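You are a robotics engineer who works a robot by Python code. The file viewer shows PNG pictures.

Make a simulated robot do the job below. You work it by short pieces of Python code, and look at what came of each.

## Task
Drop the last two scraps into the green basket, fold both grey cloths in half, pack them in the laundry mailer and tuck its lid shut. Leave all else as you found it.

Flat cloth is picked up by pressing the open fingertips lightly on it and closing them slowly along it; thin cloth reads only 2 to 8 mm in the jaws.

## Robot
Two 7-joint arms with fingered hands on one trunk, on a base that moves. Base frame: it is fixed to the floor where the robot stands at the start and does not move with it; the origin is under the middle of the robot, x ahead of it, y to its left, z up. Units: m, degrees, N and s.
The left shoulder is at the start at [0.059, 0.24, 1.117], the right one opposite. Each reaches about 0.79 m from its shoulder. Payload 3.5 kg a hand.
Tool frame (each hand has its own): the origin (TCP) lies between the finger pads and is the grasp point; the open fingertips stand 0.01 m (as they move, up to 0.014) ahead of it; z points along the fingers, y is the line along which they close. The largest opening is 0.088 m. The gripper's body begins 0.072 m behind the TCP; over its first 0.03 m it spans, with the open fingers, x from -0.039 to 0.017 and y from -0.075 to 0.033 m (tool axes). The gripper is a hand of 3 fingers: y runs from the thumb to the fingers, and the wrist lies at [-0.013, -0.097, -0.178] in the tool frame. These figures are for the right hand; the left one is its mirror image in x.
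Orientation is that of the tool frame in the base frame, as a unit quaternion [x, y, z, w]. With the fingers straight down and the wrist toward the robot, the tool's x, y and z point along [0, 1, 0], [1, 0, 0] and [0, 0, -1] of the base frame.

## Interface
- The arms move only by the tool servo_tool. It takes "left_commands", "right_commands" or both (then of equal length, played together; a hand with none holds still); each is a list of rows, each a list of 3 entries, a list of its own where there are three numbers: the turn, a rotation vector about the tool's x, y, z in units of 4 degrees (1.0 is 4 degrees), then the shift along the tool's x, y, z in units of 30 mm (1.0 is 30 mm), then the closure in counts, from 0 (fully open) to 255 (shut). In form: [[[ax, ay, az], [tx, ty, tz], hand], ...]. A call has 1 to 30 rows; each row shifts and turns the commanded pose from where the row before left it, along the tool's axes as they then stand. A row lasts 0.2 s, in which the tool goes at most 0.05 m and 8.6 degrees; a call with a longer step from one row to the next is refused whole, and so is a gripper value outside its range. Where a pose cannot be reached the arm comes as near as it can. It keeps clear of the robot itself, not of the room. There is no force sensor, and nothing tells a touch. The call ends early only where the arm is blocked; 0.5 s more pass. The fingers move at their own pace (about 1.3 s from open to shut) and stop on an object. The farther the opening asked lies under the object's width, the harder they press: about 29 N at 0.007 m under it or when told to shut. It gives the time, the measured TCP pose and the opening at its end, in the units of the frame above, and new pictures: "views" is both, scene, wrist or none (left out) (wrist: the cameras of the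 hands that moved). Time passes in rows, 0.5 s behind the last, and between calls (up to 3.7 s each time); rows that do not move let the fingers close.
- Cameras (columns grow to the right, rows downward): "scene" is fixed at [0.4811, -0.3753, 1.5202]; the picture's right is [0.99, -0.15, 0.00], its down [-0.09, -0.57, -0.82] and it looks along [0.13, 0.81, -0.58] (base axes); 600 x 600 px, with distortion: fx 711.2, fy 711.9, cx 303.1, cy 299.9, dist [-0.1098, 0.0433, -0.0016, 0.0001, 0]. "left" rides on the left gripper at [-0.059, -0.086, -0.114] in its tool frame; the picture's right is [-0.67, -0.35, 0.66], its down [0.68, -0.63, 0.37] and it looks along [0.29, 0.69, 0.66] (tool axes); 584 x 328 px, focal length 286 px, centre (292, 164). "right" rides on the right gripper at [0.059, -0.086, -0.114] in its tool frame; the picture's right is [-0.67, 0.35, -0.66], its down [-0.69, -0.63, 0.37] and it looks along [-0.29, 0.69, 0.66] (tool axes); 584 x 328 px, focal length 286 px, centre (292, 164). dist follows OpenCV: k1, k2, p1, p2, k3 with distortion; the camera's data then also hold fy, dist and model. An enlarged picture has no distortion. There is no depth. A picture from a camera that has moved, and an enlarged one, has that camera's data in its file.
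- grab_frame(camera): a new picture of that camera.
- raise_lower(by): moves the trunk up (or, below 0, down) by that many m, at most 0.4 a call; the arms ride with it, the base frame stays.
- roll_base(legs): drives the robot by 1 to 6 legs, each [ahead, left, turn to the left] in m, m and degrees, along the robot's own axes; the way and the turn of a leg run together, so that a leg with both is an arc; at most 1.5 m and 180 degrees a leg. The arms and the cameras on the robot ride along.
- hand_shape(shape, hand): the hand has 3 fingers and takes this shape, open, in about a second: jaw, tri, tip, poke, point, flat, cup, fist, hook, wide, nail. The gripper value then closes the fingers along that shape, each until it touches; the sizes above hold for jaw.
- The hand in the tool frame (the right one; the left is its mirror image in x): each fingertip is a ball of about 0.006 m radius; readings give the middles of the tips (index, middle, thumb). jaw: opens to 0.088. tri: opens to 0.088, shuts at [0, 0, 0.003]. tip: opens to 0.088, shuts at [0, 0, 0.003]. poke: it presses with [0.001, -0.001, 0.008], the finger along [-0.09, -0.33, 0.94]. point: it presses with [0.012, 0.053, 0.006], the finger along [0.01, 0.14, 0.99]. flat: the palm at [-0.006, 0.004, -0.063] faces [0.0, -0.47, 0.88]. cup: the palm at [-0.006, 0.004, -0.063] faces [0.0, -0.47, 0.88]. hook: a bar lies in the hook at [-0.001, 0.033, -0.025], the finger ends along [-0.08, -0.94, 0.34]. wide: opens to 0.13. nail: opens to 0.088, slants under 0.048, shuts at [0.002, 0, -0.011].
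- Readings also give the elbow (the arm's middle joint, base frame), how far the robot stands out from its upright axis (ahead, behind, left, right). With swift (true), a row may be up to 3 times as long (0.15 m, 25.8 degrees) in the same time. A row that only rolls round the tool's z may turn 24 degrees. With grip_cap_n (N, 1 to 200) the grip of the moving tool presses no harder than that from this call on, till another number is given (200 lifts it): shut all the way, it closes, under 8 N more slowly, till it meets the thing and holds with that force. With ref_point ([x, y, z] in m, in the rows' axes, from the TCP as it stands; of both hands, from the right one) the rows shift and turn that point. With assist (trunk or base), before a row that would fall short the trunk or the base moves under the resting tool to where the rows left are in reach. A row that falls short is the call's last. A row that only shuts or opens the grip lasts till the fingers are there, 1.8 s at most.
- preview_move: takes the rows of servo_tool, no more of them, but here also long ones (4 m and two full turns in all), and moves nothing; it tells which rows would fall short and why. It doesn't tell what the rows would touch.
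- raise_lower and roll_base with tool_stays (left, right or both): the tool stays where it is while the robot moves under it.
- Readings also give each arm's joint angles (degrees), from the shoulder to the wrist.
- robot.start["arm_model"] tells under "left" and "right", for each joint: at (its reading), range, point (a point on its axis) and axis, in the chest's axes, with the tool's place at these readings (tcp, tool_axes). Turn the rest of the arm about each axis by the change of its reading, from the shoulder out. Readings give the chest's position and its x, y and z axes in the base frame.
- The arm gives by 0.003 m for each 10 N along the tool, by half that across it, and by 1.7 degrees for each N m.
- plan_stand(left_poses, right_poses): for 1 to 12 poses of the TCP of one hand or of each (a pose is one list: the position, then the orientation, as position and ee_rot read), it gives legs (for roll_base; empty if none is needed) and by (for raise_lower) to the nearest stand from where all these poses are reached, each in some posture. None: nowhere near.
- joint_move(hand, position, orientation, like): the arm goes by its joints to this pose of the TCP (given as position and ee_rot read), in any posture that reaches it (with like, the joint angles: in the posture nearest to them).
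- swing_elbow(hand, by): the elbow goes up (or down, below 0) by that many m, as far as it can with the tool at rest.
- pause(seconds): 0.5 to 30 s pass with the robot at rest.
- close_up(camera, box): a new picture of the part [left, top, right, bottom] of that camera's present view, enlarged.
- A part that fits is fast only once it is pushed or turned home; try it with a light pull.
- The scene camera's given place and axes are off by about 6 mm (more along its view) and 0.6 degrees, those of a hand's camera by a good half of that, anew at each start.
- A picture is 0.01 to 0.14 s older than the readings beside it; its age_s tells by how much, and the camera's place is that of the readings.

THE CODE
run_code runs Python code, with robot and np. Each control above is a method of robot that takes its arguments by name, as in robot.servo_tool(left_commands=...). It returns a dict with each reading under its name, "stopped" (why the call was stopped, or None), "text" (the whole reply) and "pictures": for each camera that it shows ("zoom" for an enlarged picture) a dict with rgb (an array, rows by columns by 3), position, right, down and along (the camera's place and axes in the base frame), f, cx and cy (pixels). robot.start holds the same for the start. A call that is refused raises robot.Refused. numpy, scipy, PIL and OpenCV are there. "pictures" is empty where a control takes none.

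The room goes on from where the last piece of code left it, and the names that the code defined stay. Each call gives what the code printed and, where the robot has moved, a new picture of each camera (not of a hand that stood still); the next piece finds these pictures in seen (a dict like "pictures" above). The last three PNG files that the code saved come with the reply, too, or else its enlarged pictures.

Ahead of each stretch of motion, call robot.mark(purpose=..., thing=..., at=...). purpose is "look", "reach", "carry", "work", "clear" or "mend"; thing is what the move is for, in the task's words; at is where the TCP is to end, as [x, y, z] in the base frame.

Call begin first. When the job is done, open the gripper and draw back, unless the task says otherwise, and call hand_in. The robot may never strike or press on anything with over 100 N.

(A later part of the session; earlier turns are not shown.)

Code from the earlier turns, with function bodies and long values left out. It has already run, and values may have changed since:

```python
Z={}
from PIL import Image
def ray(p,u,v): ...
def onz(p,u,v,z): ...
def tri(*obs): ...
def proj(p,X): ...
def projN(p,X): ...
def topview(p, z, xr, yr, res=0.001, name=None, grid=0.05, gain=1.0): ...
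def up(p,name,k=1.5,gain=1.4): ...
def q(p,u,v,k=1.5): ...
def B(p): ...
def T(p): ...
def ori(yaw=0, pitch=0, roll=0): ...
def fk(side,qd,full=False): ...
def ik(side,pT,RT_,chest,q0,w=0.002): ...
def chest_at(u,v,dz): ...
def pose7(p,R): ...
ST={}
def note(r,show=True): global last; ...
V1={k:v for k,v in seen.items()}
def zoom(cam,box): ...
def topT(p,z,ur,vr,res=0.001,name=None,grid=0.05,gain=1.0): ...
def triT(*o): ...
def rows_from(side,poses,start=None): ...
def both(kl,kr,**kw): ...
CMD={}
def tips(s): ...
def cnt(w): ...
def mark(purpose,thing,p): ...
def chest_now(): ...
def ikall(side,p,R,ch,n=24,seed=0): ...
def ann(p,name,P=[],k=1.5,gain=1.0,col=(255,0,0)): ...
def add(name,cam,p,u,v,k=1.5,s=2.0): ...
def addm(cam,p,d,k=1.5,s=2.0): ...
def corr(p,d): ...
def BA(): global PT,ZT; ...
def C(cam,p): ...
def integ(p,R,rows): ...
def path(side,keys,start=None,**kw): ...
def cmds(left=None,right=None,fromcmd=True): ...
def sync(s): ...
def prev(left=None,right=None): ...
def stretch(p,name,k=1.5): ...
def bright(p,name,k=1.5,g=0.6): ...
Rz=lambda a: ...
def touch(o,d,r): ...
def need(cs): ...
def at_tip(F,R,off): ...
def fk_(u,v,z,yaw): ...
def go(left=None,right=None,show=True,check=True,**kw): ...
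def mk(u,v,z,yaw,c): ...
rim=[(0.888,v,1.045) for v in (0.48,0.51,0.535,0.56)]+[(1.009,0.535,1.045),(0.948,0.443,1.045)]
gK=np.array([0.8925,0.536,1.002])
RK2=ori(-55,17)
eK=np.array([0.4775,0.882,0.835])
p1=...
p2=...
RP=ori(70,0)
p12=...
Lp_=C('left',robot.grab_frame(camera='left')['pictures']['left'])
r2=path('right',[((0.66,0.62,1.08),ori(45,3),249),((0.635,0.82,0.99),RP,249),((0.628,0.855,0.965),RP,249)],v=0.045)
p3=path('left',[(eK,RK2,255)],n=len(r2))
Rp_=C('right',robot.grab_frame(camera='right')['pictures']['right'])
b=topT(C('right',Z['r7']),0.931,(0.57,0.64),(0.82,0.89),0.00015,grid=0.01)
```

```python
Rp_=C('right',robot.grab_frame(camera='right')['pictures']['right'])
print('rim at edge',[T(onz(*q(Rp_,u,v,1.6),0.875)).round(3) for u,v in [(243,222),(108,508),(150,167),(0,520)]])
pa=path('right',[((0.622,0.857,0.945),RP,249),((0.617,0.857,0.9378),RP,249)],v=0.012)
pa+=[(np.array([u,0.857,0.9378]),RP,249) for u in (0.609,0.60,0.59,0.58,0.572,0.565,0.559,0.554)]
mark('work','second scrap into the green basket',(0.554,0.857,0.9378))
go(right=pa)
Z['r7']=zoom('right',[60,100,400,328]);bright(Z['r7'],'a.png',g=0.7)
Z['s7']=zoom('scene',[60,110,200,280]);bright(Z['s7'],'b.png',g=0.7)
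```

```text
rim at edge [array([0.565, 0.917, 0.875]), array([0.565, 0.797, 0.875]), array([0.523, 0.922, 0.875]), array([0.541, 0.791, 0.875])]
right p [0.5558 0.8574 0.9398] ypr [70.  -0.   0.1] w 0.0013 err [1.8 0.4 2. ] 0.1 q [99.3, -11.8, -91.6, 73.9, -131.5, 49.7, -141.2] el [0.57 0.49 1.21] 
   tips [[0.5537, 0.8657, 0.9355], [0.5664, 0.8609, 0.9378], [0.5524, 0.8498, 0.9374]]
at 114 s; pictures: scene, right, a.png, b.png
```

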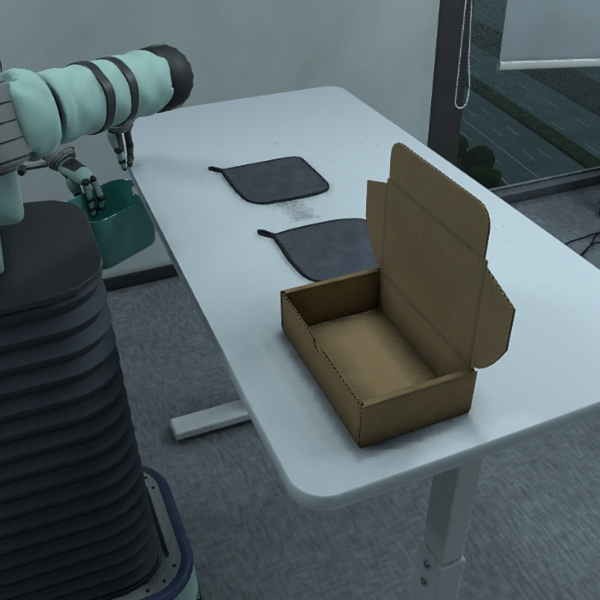

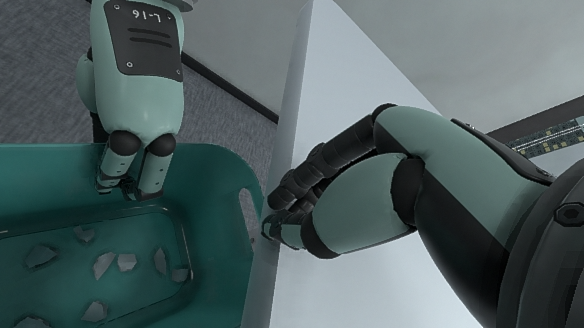

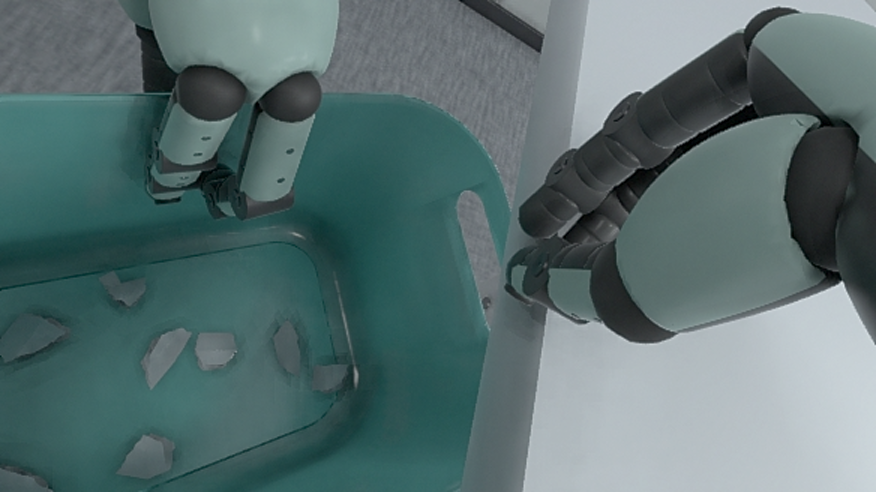

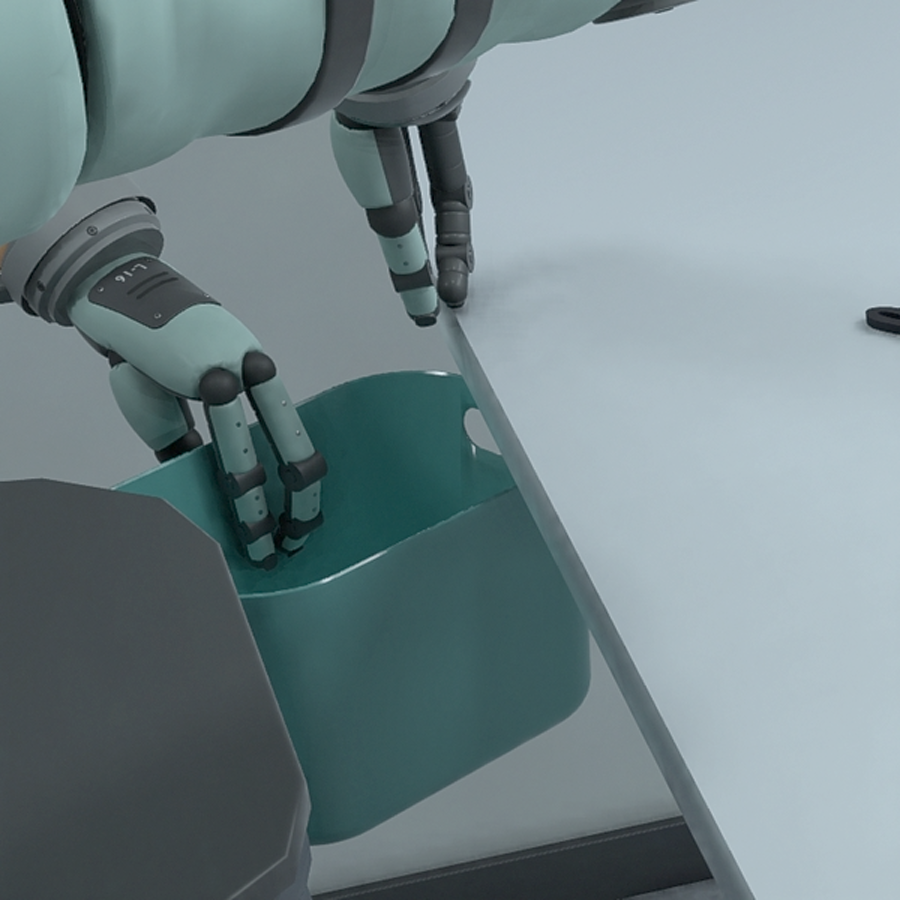

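```python
pr=path('right',[((0.575,0.82,0.985),ori(70,0),100),((0.65,0.60,1.06),ori(60,0),100),((0.72,0.37,1.07),ori(50,0),100)],v=0.047)
pl=path('left',[((0.422,0.962,0.836),RK2,255),((0.412,0.975,0.865),RK2,255),((0.413,0.985,0.99),RK2,255),((0.43,0.985,1.04),RK2,255)],n=len(pr))
mark('clear','second scrap',(0.72,0.37,1.07))
print(len(pr));go(left=pl,right=pr)
RK3=ori(5,17);sK=gK+[0.02,0,0]
p4=path('left',[((0.60,0.88,1.055),ori(-48,17),255),((0.78,0.68,1.06),ori(-20,17),255),(sK+[-0.01,0.01,0.05],RK3,255),(sK+[0,0,0.025],RK3,255)],v=0.04,w=5)
mark('carry','green basket back to its place',sK)
go(left=p4)
Z['s7']=zoom('scene',[290,50,450,230]);ann(C('scene',Z['s7']),'b.png',[np.array(x)+[0.02,0,0.025] for x in rim]+list(tips('left')));
```

```text
13
Traceback (most recent call last):
  File "code70", line 4, in <module>
    print(len(pr));go(left=pl,right=pr)
                   ~~^^^^^^^^^^^^^^^^^^
  File "code60", line 6, in go
    if 'every row is in reach' not in t: raise RuntimeError(t)
                                         ^^^^^^^^^^^^^^^^^^^^^
RuntimeError: right hand would fall short: row 12, 13 (row 12: joint 7 at its end (1 is at the shoulder); short by 0.005 m and 0.0 degrees; another posture of the arm reaches the last pose; with assist the robot looks for a place from which the rows are in reach)
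left fingertips at the last pose, as now bent (base frame): [[0.186, 1.053, 1.038], [0.196, 1.062, 1.04], [0.182, 1.063, 1.038]]
right fingertips at the last pose, as now bent (base frame): [[0.61, 0.538, 1.066], [0.623, 0.532, 1.067], [0.608, 0.522, 1.067]]
at 114 s; pictures: scene
```

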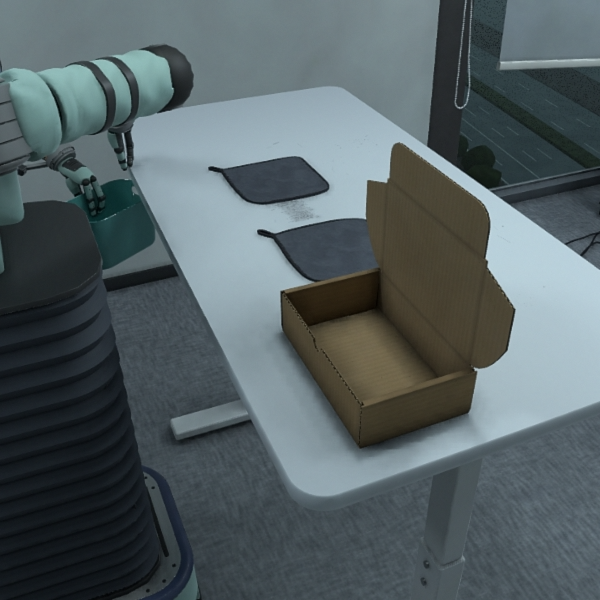

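```python
ch=chest_now()
q0,e,a=ik('right',(0.60,0.76,1.06),ori(60,0),ch,np.array(ST['right']['q']));print(q0.round(0),e,a)
for tgt,R in [((0.70,0.42,1.10),ori(60,0)),((0.70,0.45,1.13),ori(60,20))]:
  for m,qq,el in ikall('right',tgt,R,ch,n=20)[:8]:
    tr=[fk('right',q0+(qq-q0)*t) for t in np.linspace(0,1,30)]
    P=np.array([ch[0]+ch[1]@x[0] for x in tr])
    print(round(m),qq.round(0),el.round(2),'min',P.min(0).round(2),'max',P.max(0).round(2))
for side,p,R,q_ in [('right',(0.88,0.625,0.94),ori(75,0),None),('right',(0.735,0.625,0.95),ori(75,0),None),('right',(0.885,0.345,0.94),ori(75,0),None),('right',(0.74,0.345,0.95),ori(75,0),None),('left',(0.885,0.46,0.94),ori(-75,0),None),('left',(0.74,0.46,0.95),ori(-75,0),None)]:
    qq,e,a=ik(side,p,R,ch,np.array([52,40,-42,85,102,-73,-7.]));print(side,p,qq.round(0),round(e,4),round(a,1))
```

```text
[ 109.   13.  -85.   99. -128.   61. -136.] 1.4572502825267452e-07 2.8065422827245913e-05
25 [  49.   43.  -17.  119.  112. -114.   40.] [0.53 0.15 1.1 ] min [0.5  0.42 1.06] max [0.83 0.81 1.39]
25 [  50.   47.  -21.  119.  111. -108.   38.] [0.53 0.13 1.11] min [0.51 0.42 1.06] max [0.83 0.8  1.38]
25 [  51.   48.  -21.  119.  111. -107.   37.] [0.53 0.13 1.12] min [0.51 0.42 1.06] max [0.83 0.8  1.38]
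25 [  51.   49.  -22.  119.  111. -106.   37.] [0.53 0.13 1.12] min [0.51 0.42 1.06] max [0.83 0.8  1.38]
25 [ 53.  53. -27. 119. 111. -99.  35.] [0.53 0.11 1.14] min [0.52 0.42 1.06] max [0.83 0.8  1.37]
25 [ 55.  56. -30. 119. 110. -95.  33.] [0.53 0.11 1.15] min [0.52 0.42 1.06] max [0.83 0.79 1.36]
24 [ 62.  64. -41. 120. 110. -81.  29.] [0.52 0.09 1.2 ] min [0.53 0.42 1.06] max [0.82 0.78 1.33]
24 [ 63.  65. -42. 120. 110. -81.  29.] [0.52 0.09 1.2 ] min [0.53 0.42 1.06] max [0.82 0.78 1.33]
19 [  40.   22.    1.  125.  104. -119.   34.] [0.52 0.22 1.02] min [0.46 0.45 1.06] max [0.8  0.82 1.44]
19 [  40.   32.   -5.  125.  102. -105.   31.] [0.51 0.18 1.04] min [0.48 0.45 1.06] max [0.8  0.81 1.42]
19 [ 41.  37.  -8. 125. 101. -99.  30.] [0.51 0.16 1.05] min [0.48 0.45 1.06] max [0.81 0.8  1.41]
19 [ 41.  37.  -8. 125. 101. -98.  30.] [0.51 0.16 1.05] min [0.48 0.45 1.06] max [0.81 0.8  1.4 ]
18 [ 44.  49. -17. 126. 100. -82.  27.] [0.51 0.12 1.1 ] min [0.5  0.45 1.06] max [0.8  0.79 1.38]
18 [ 45.  53. -20. 126.  99. -77.  26.] [0.51 0.1  1.11] min [0.51 0.45 1.06] max [0.8  0.79 1.37]
18 [ 49.  61. -28. 126.  99. -66.  25.] [0.5  0.08 1.15] min [0.52 0.45 1.06] max [0.79 0.78 1.35]
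18 [ 52.  65. -32. 126.  98. -61.  24.] [0.5  0.08 1.17] min [0.52 0.45 1.06] max [0.79 0.77 1.34]
right (0.88, 0.625, 0.94) [ 87.  -0. -76.  11. 139. -65. -43.] 0.0031 0.8
right (0.735, 0.625, 0.95) [ 64.  23. -58.  87.  88. -72.  12.] 0.0 0.0
right (0.885, 0.345, 0.94) [ 63.  34. -35.  44. 115. -90. -41.] 0.0 0.0
right (0.74, 0.345, 0.95) [ 41.  57. -36.  98. 113. -79. -18.] 0.0 0.0
left (0.885, 0.46, 0.94) [ 87.  -1. -79.  11. 139. -62. -43.] 0.0083 2.2
left (0.74, 0.46, 0.95) [ 66.  20. -58.  83.  87. -71.  12.] 0.0 0.0
at 114 s; pictures: none, as the robot has not moved
```

```python
mark('clear','second scrap',(0.70,0.42,1.10))
go(right=path('right',[((0.575,0.83,0.98),ori(68,0),100),((0.61,0.74,1.07),ori(60,0),100)],v=0.047))
tg=(0.70,0.41,1.10);P7=pose7(tg,ori(60,0))
r=note(robot.joint_move(hand='right',position=P7[:3],orientation=P7[3:],like=[50,47,-21,119,111,-108,38]))
CMD['right']=(np.array(tg),ori(60,0))
```

```text
right p [0.608  0.7382 1.0729] ypr [60.1 -0.   0.1] w 0.0543 err [-2.  -1.8  2.9] 0.1 q [109.2, 18.2, -84.2, 103.4, -126.7, 61.0, -136.6] el [0.62 0.37 1.32] 
   tips [[0.6196, 0.7683, 1.0683], [0.6321, 0.7615, 1.0703], [0.5915, 0.7083, 1.0694]]
left p [0.479  0.8849 0.8365] yaw,pitch,roll [-55.2  16.7  -0.2] w 0.0 q [-30.2, 15.7, 29.4, 119.1, 114.7, -102.4, -47.2] el [0.15 0.88 0.98]
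right p [0.6996 0.4091 1.1   ] yaw,pitch,roll [60.2  0.  -0.1] w 0.0544 q [50.4, 51.9, -22.4, 119.9, 112.0, -103.3, 35.0] el [0.53 0.12 1.13]
t 120.5 stopped None base uv [0.275 0.548] 13.5 chest [0.267 0.549 1.225]
at 120 s; pictures: scene, right
```

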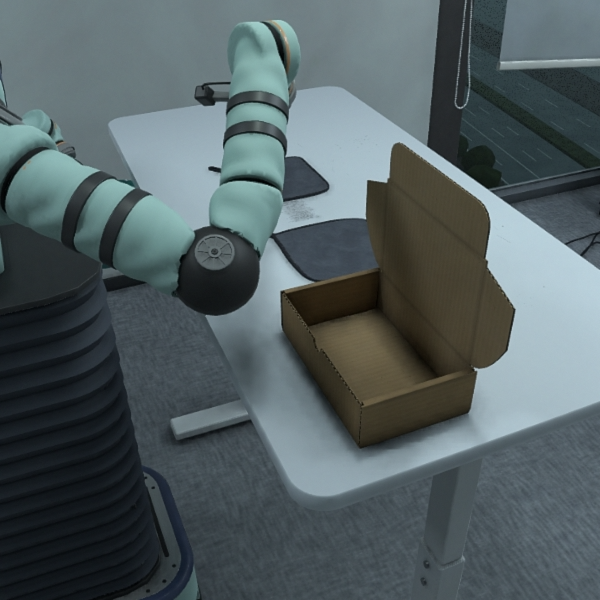

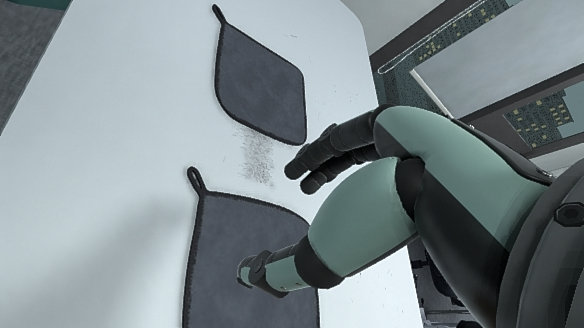

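```python
Vc=robot.grab_frame(camera='right')['pictures']['right']
RK3=ori(5,17);sK=gK+[0.018,0,0]
p4=path('left',[((0.422,0.962,0.836),RK2,255),((0.412,0.975,0.865),RK2,255),((0.413,0.985,0.99),RK2,255),((0.44,0.985,1.045),RK2,255),((0.60,0.88,1.058),ori(-48,17),255),((0.78,0.68,1.06),ori(-20,17),255),(sK+[-0.01,0.01,0.05],RK3,255),(sK+[0,0,0.025],RK3,255)],v=0.04,w=5)
print(len(p4))
mark('carry','green basket back to its place',sK)
go(left=p4)
Z['s7']=zoom('scene',[290,50,450,230]);ann(C('scene',Z['s7']),'b.png',[np.array(x)+[0.018,0,0.025] for x in rim]+list(tips('left')));
ann(C('right',robot.grab_frame(camera='right')['pictures']['right']),'a.png',[np.array(x)+[0.018,0,0.025] for x in rim],k=1.6);
```

```text
27
left p [0.9126 0.5358 1.0244] ypr [ 5.  16.7  0.2] w 0.0 err [ 2.1 -0.2 -2.6] 0.4 q [67.5, 11.1, -44.8, 71.6, 35.2, -95.1, 90.3] el [0.6  0.77 1.11] 
   tips [[0.9176, 0.5322, 1.0213], [0.9163, 0.5467, 1.022], [0.9076, 0.5358, 1.0207]]
at 127 s; pictures: scene, left, b.png, a.png
```

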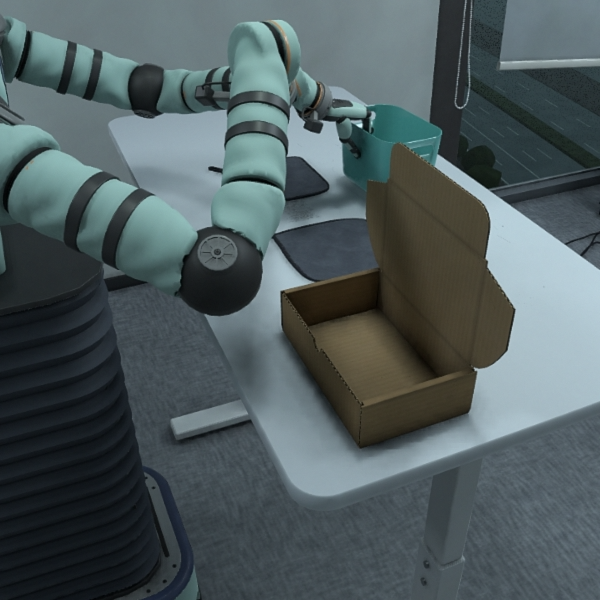

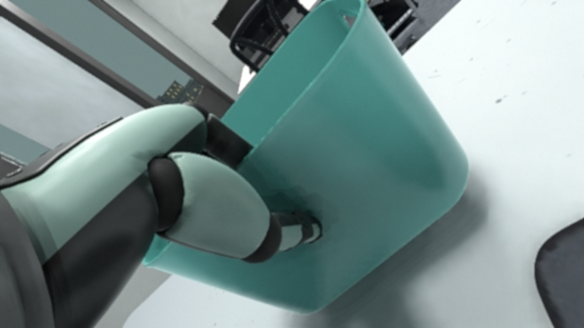

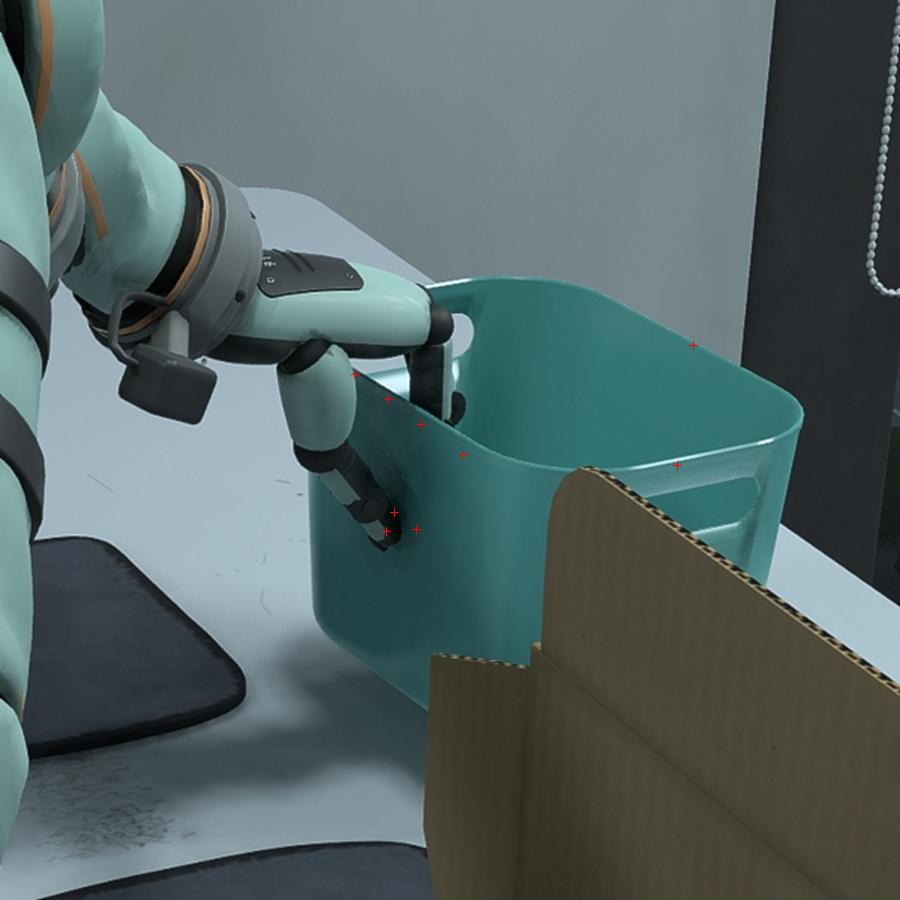

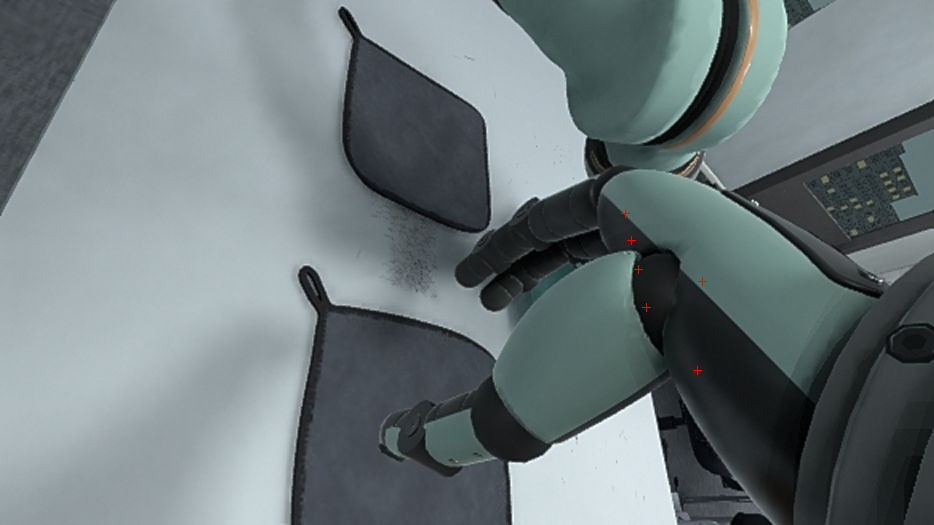

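```python
RK4=ori(0,18);sK=np.array([0.9105,0.536,1.0005]);c=cnt(0.04)
go(left=[(sK+[0,0,0.016],ori(2,17.5),255),(sK+[0,0,0.007],RK4,255),(sK+[0,0,0.002],RK4,255),(sK,RK4,255),(sK,RK4,c),(sK,RK4,c)])
mark('clear','green basket',(0.875,0.57,1.085))
go(left=path('left',[((0.904,0.536,1.06),RK4,c),((0.875,0.57,1.088),ori(-12,14),c)],v=0.035))
Z['s7']=zoom('scene',[290,50,450,230]);ann(C('scene',Z['s7']),'b.png',[np.array(x) for x in rim])
Vl=robot.grab_frame(camera='left')['pictures']['left'];Vr=robot.grab_frame(camera='right')['pictures']['right']
a=topT(C('right',Vc),0.933,(0.68,0.96),(0.28,0.82),0.0006,grid=0.02);b=topT(C('right',V1['right']),0.933,(0.68,0.96),(0.28,0.82),0.0006,grid=0.02)
Image.fromarray(np.vstack([a,b])).save('a.png')
```

```text
left p [0.9117 0.5352 0.9984] ypr [ 0.1 17.7  0.3] w 0.0395 err [ 1.2 -0.8 -2.1] 0.4 q [65.6, 14.0, -49.3, 73.2, 33.6, -86.9, 87.6] el [0.6  0.78 1.1 ] 
   tips [[0.9378, 0.5306, 1.0021], [0.9376, 0.5454, 1.0039], [0.8868, 0.5351, 0.9891]]
left p [0.8765 0.5684 1.0854] ypr [-11.7  13.8   0.2] w 0.0396 err [ 1.5 -1.6 -2.6] 0.4 q [66.2, 24.0, -39.3, 91.0, 55.0, -98.1, 75.6] el [0.6  0.83 1.12] 
   tips [[0.9013, 0.5585, 1.0873], [0.9043, 0.573, 1.0891], [0.8515, 0.5735, 1.0778]]
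at 131 s; pictures: scene, left, b.png, a.png
```

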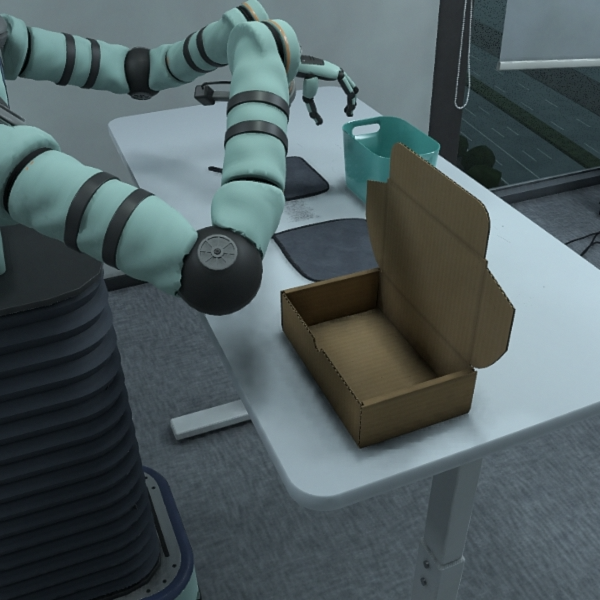

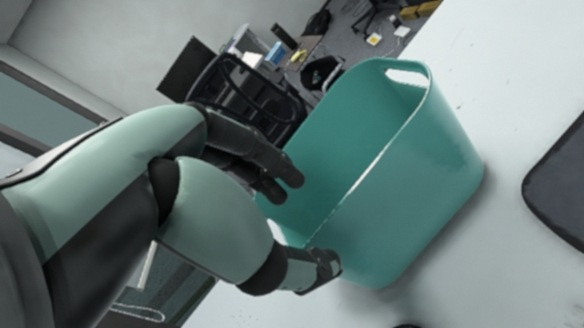

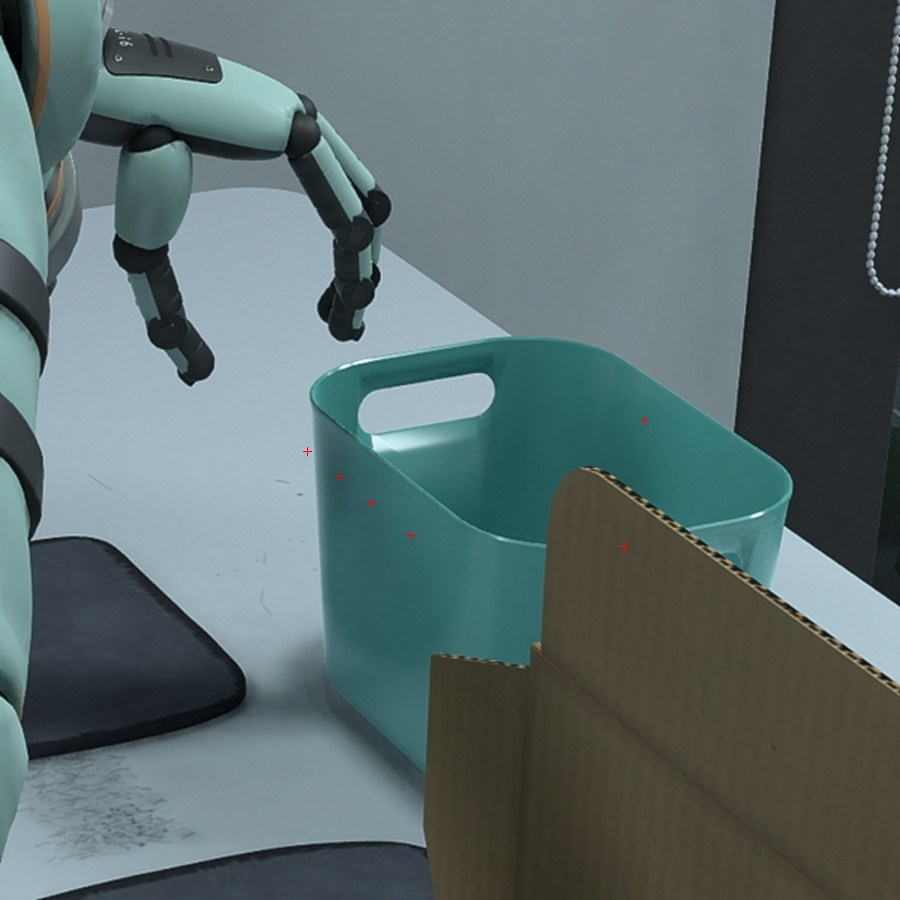

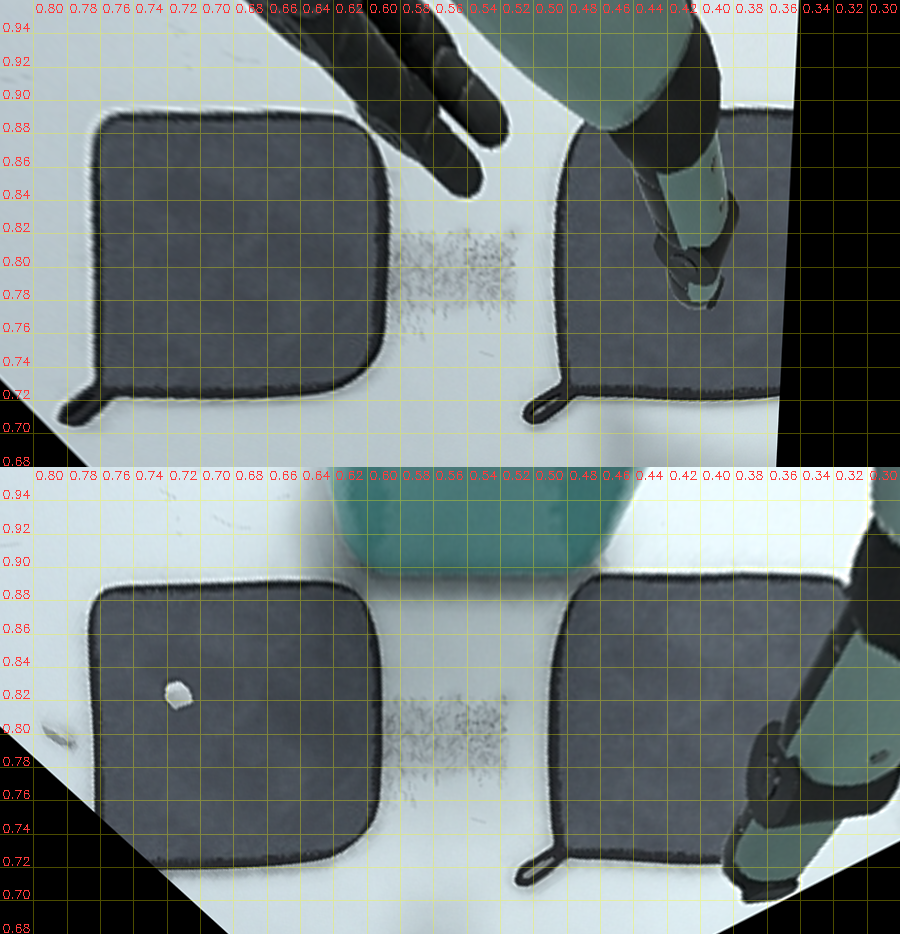

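```python
RF=ori(0,-4);c=cnt(0.029)
gF=np.array([0.8785,0.6755,0.9385])
pa=path('left',[((0.868,0.645,1.05),ori(-5,5),c),(gF+[0,0,0.03],RF,c),(gF+[0,0,0.008],RF,c)],v=0.035)+[(gF+[0,0,0.002],RF,c),(gF,RF,c)]
mark('reach','grey cloth (left one)',gF)
go(left=pa,grip_cap_n=20)
Z['l6']=zoom('left',[220,140,420,300]);bright(Z['l6'],'a.png',g=0.7)
go(left=[(gF,RF,cc) for cc in (184,198,212,226,240,255,255)])
Z['l7']=zoom('left',[220,140,420,300]);bright(Z['l7'],'b.png',g=0.7)
Z['s7']=zoom('scene',[255,115,355,215]);bright(Z['s7'],'c.png',g=0.7)
```

```text
left p [0.8796 0.6754 0.9381] ypr [ 0.  -3.9  0.3] w 0.0282 err [ 1.1 -0.1 -0.4] 0.3 q [55.3, 27.6, -38.6, 78.5, 58.1, -94.3, 71.9] el [0.58 0.87 1.08] 
   tips [[0.9004, 0.6706, 0.9329], [0.8997, 0.6858, 0.9334], [0.8585, 0.6754, 0.9364]]
left p [0.8801 0.6753 0.9386] ypr [ 0.  -4.1  0.3] w 0.0003 err [ 1.6 -0.2  0.1] 0.3 q [55.5, 27.6, -38.5, 78.3, 58.3, -94.3, 71.8] el [0.58 0.87 1.08] 
   tips [[0.8843, 0.6688, 0.9342], [0.8806, 0.6841, 0.9347], [0.8766, 0.6765, 0.9361]]
at 135 s; pictures: scene, left, a.png, b.png, c.png
```

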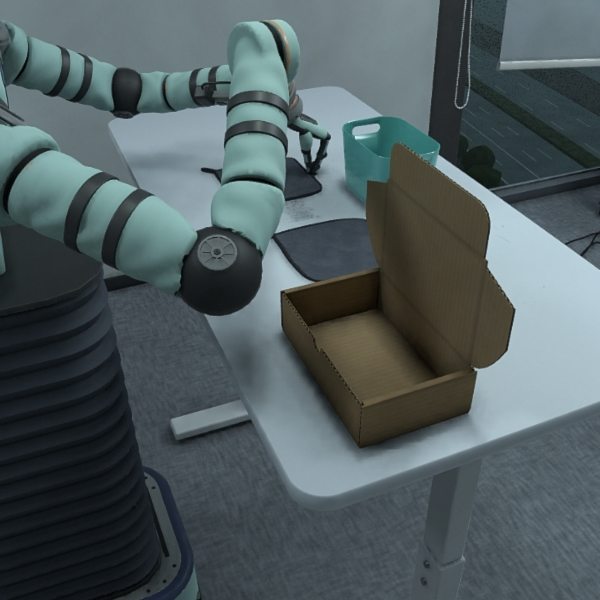

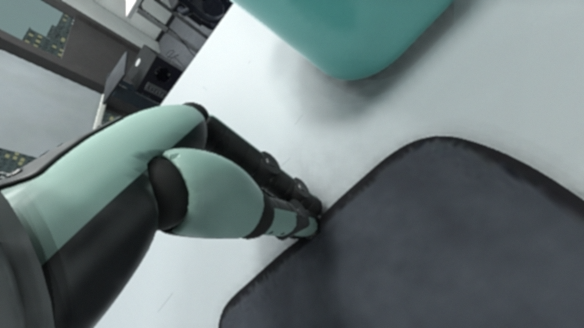

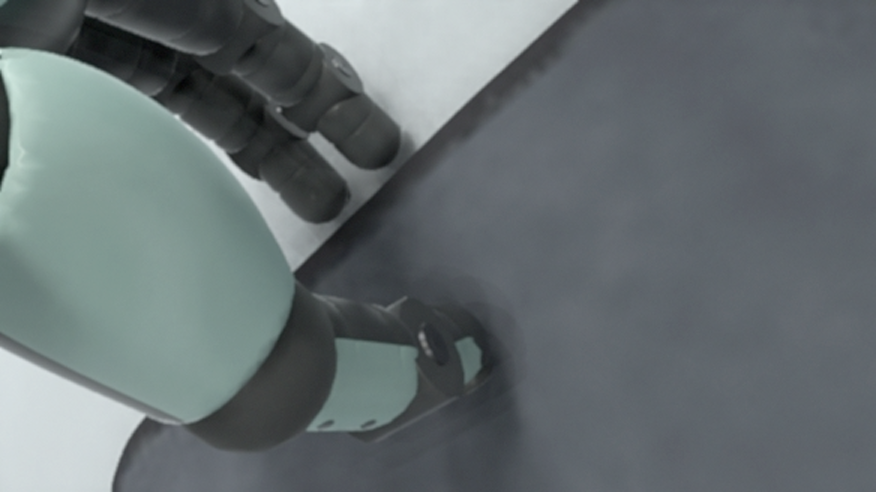

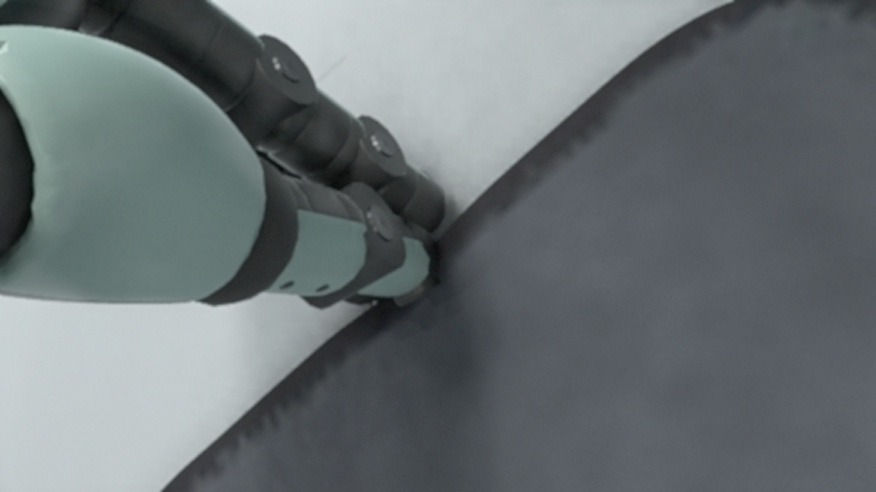

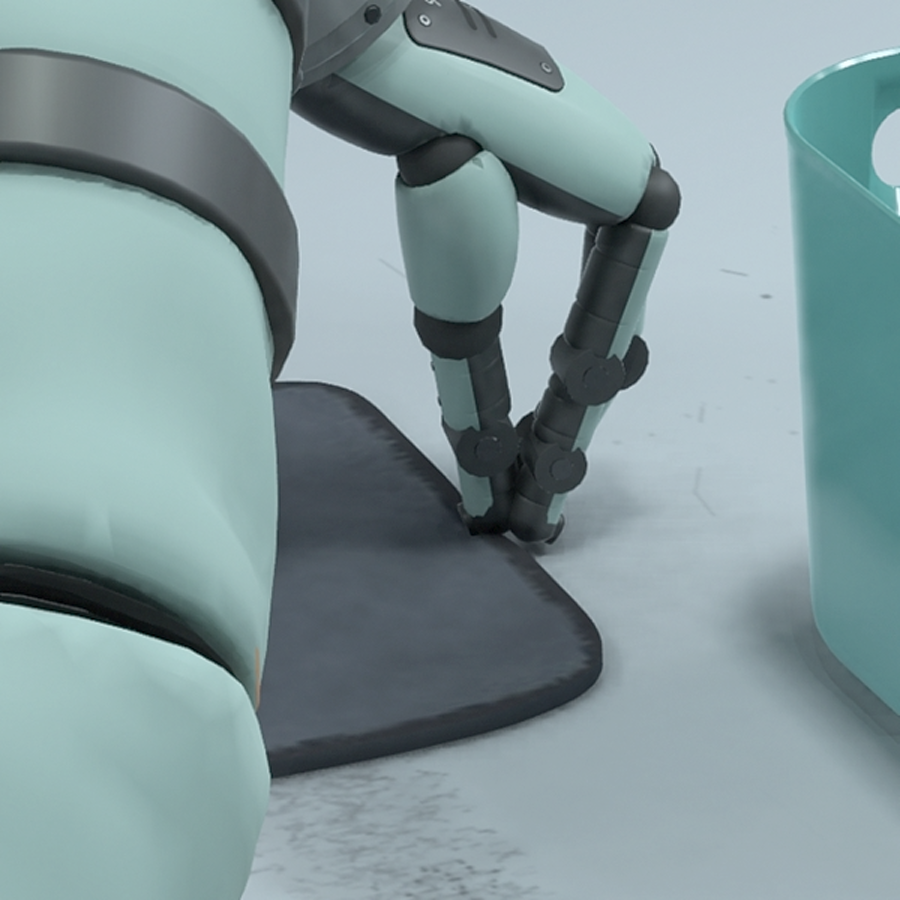

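```python
Vl=C('left',robot.grab_frame(camera='left')['pictures']['left'])
print('edge',[T(onz(Vl,u,v,0.933)).round(3) for u,v in [(232,302),(280,258),(345,200),(400,152)]])
RF=ori(0,-3);c=cnt(0.036)
gF=np.array([0.8465,0.6755,0.9355]);p0=CMD['left'][0]
mark('mend','grey cloth (left one)',gF)
go(left=[(p0+[0,0,0.012],RF,220),(gF+[0.012,0,0.018],RF,c),(gF+[0,0,0.014],RF,c),(gF+[0,0,0.005],RF,c),(gF,RF,c)])
Z['l6']=zoom('left',[220,140,420,300]);bright(Z['l6'],'a.png',g=0.7)
go(left=[(gF,RF,cc) for cc in (165,180,195,210,225,240,255,255)])
Z['l7']=zoom('left',[220,140,420,300]);bright(Z['l7'],'b.png',g=0.7)
Z['s7']=zoom('scene',[255,115,355,215]);bright(Z['s7'],'c.png',g=0.7)
```

```text
edge [array([0.876, 0.747, 0.933]), array([0.876, 0.703, 0.933]), array([0.876, 0.653, 0.933]), array([0.875, 0.618, 0.933])]
left p [0.8475 0.6745 0.939 ] ypr [ 0.1 -2.4  0.5] w 0.0353 err [ 1.  -1.   3.5] 0.8 q [50.6, 29.9, -38.4, 89.2, 57.6, -99.0, 77.5] el [0.55 0.89 1.06] 
   tips [[0.8698, 0.6692, 0.9353], [0.8703, 0.6839, 0.9346], [0.8222, 0.6741, 0.9383]]
left p [0.8477 0.6754 0.939 ] ypr [ 0.2 -2.9  0.5] w 0.0001 err [ 1.2 -0.1  3.5] 0.6 q [50.7, 29.8, -38.4, 89.0, 58.0, -99.4, 77.6] el [0.56 0.88 1.06] 
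   tips [[0.8483, 0.6694, 0.9344], [0.847, 0.6847, 0.9364], [0.8446, 0.6754, 0.9366]]
at 141 s; pictures: scene, left, a.png, b.png, c.png
```

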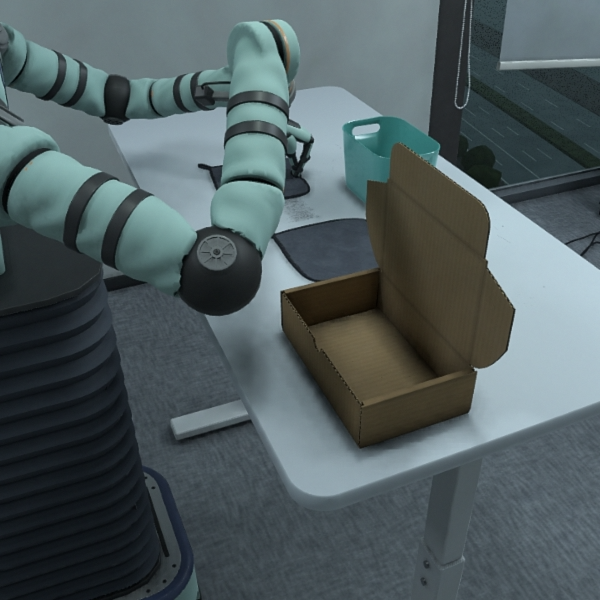

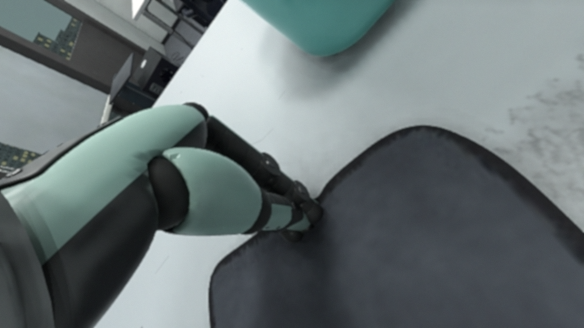

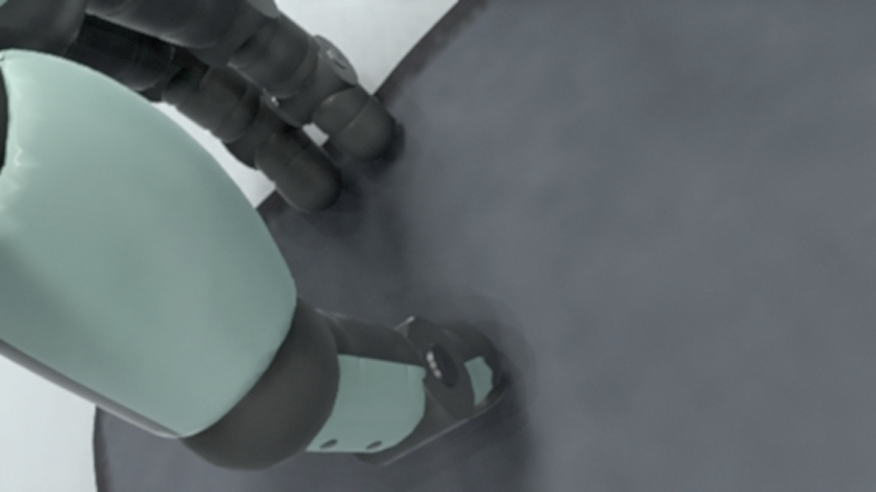

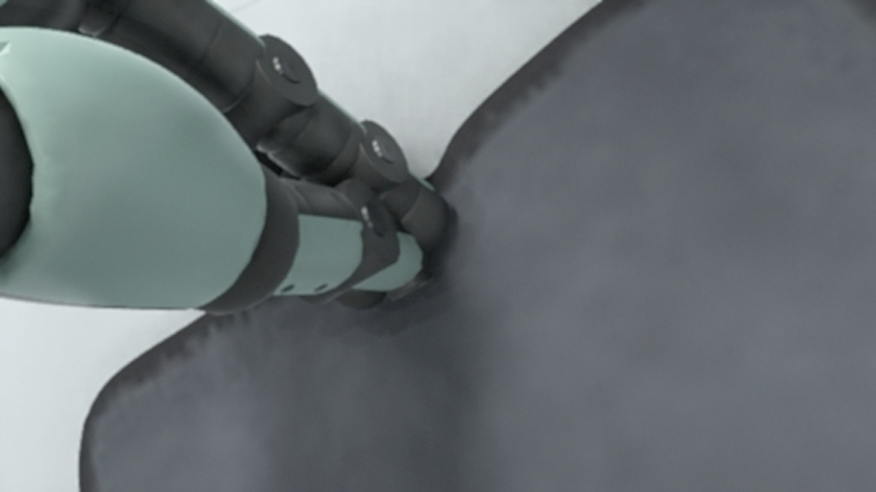

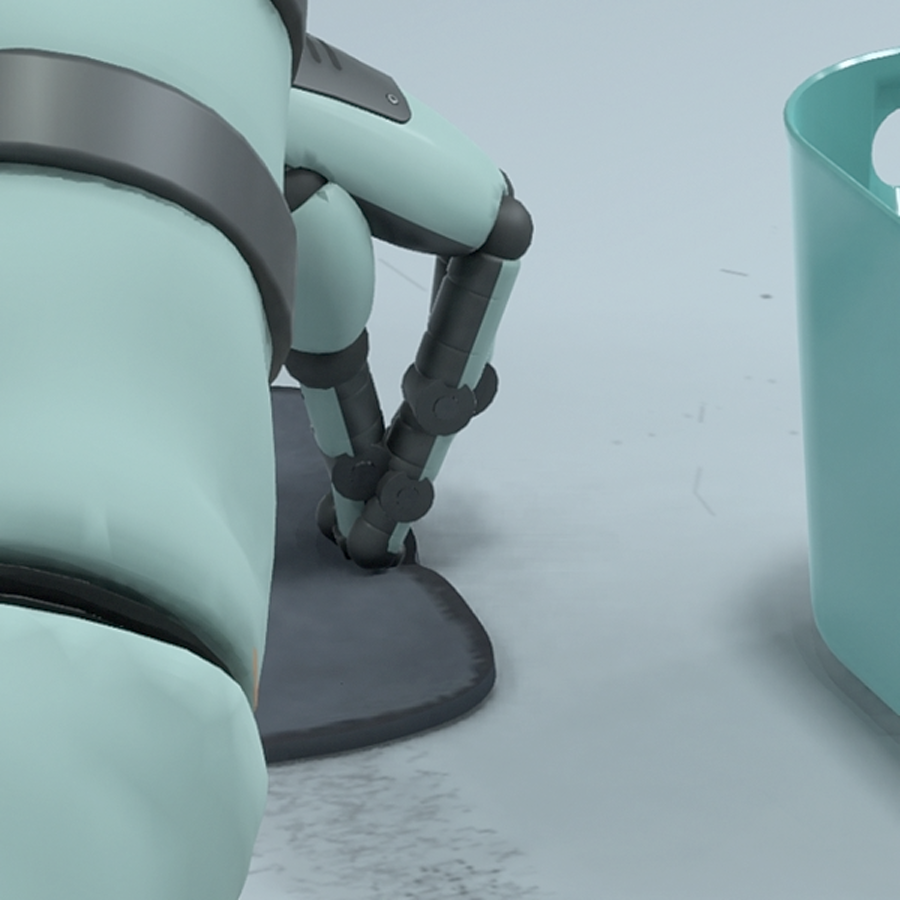

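```python
mark('work','grey cloth (left one): fold',gF+[-0.008,0,0.03])
go(left=[(gF+[0,0,0.008],RF,255),(gF+[-0.003,0,0.018],RF,255),(gF+[-0.008,0,0.03],RF,255)])
Z['l7']=zoom('left',[200,120,460,328]);bright(Z['l7'],'b.png',g=0.7)
Z['s7']=zoom('scene',[255,115,355,215]);bright(Z['s7'],'c.png',g=0.7)
Z['r7']=zoom('right',[180,0,380,160]);bright(Z['r7'],'a.png',g=0.7)
```

```text
left p [0.8408 0.6767 0.9646] ypr [ 0.1 -3.1  0.4] w 0.0001 err [ 2.3  1.2 -0.9] 0.4 q [52.2, 31.5, -37.8, 92.9, 62.7, -104.9, 81.2] el [0.56 0.89 1.07] 
   tips [[0.8443, 0.6704, 0.9598], [0.8405, 0.6865, 0.9615], [0.84, 0.678, 0.9619]]
at 143 s; pictures: scene, left, b.png, c.png, a.png
```

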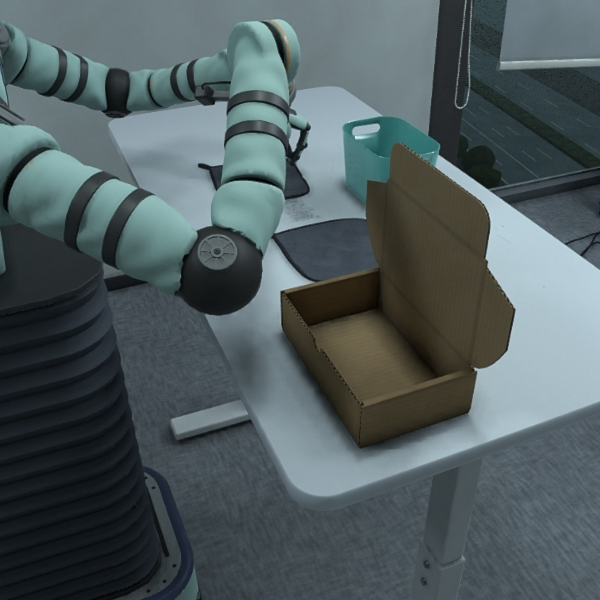

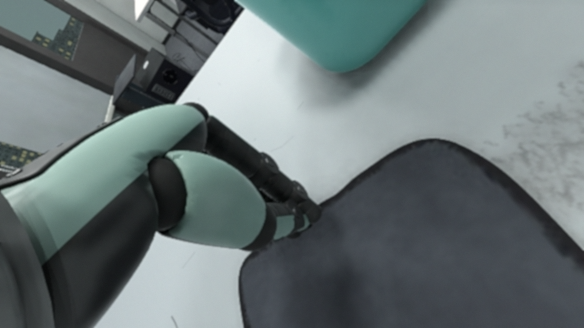

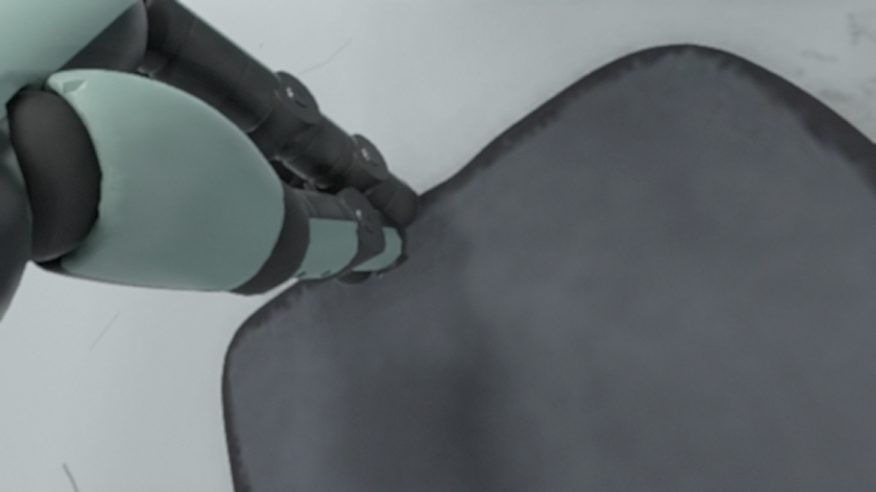

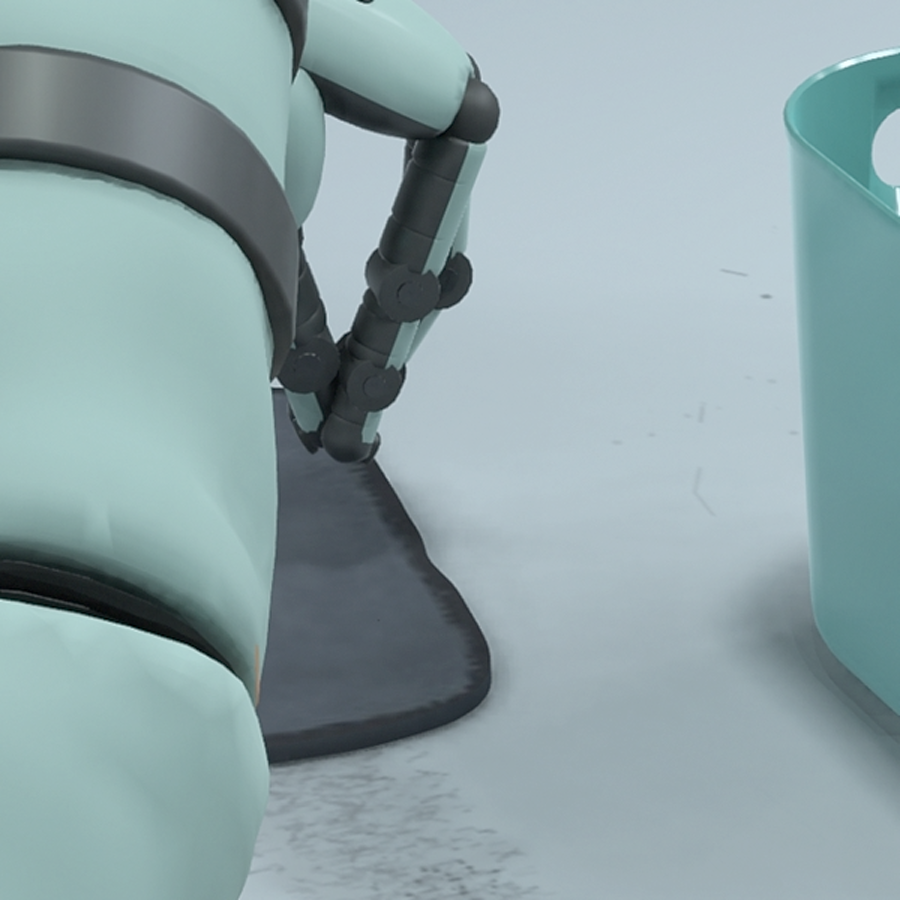

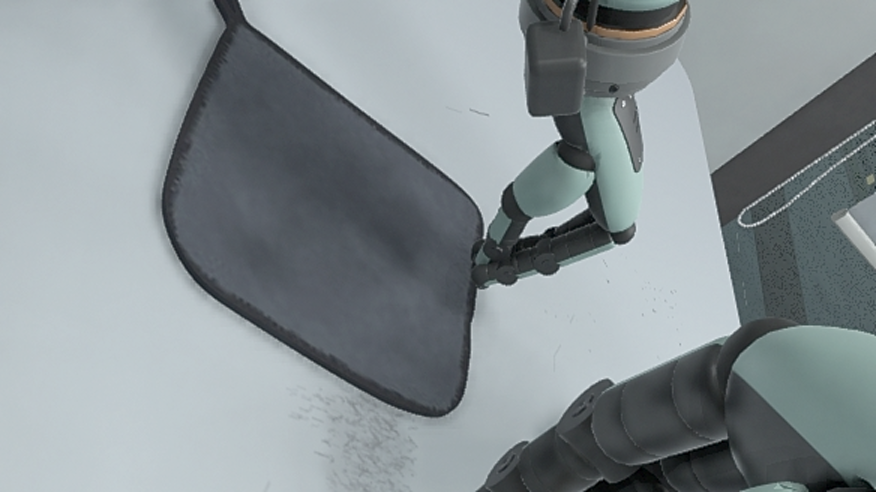

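```python
Vr=C('right',robot.grab_frame(camera='right')['pictures']['right'])
topT(C('right',Z['r7']),0.933,(0.65,0.89),(0.56,0.81),0.0004,'top.png',grid=0.02)
RF=ori(0,1);gF=np.array([0.768,0.6755,0.9365])
mark('mend','grey cloth (left one)',gF)
go(left=[(gF+[0.06,0,0.03],ori(0,-2),150),(gF+[0.035,0,0.03],RF,50),(gF+[0.008,0,0.024],RF,0),(gF+[0,0,0.014],RF,0),(gF+[0,0,0.005],RF,0),(gF,RF,0)])
Z['r6']=zoom('right',[180,0,380,160]);bright(Z['r6'],'a.png',g=0.7)
go(left=[(gF,RF,cc) for cc in range(15,136,15)])
Z['r7']=zoom('right',[180,0,380,160]);bright(Z['r7'],'b.png',g=0.7)
```

```text
left p [0.7692 0.6745 0.9377] ypr [0.1 0.8 0.5] w 0.0784 err [ 1.2 -1.   1.2] 0.5 q [41.0, 34.5, -40.5, 111.1, 55.8, -108.8, 90.9] el [0.52 0.92 1.03] 
   tips [[0.8183, 0.669, 0.9365], [0.8179, 0.684, 0.936], [0.72, 0.6743, 0.9358]]
left p [0.77   0.6748 0.9367] ypr [0.1 0.9 0.4] w 0.0258 err [ 2.  -0.7  0.2] 0.4 q [40.9, 34.6, -40.5, 111.2, 55.5, -108.6, 90.9] el [0.52 0.92 1.04] 
   tips [[0.7829, 0.6696, 0.9359], [0.7881, 0.685, 0.9361], [0.767, 0.6729, 0.9396]]
at 153 s; pictures: scene, left, top.png, a.png, b.png
```

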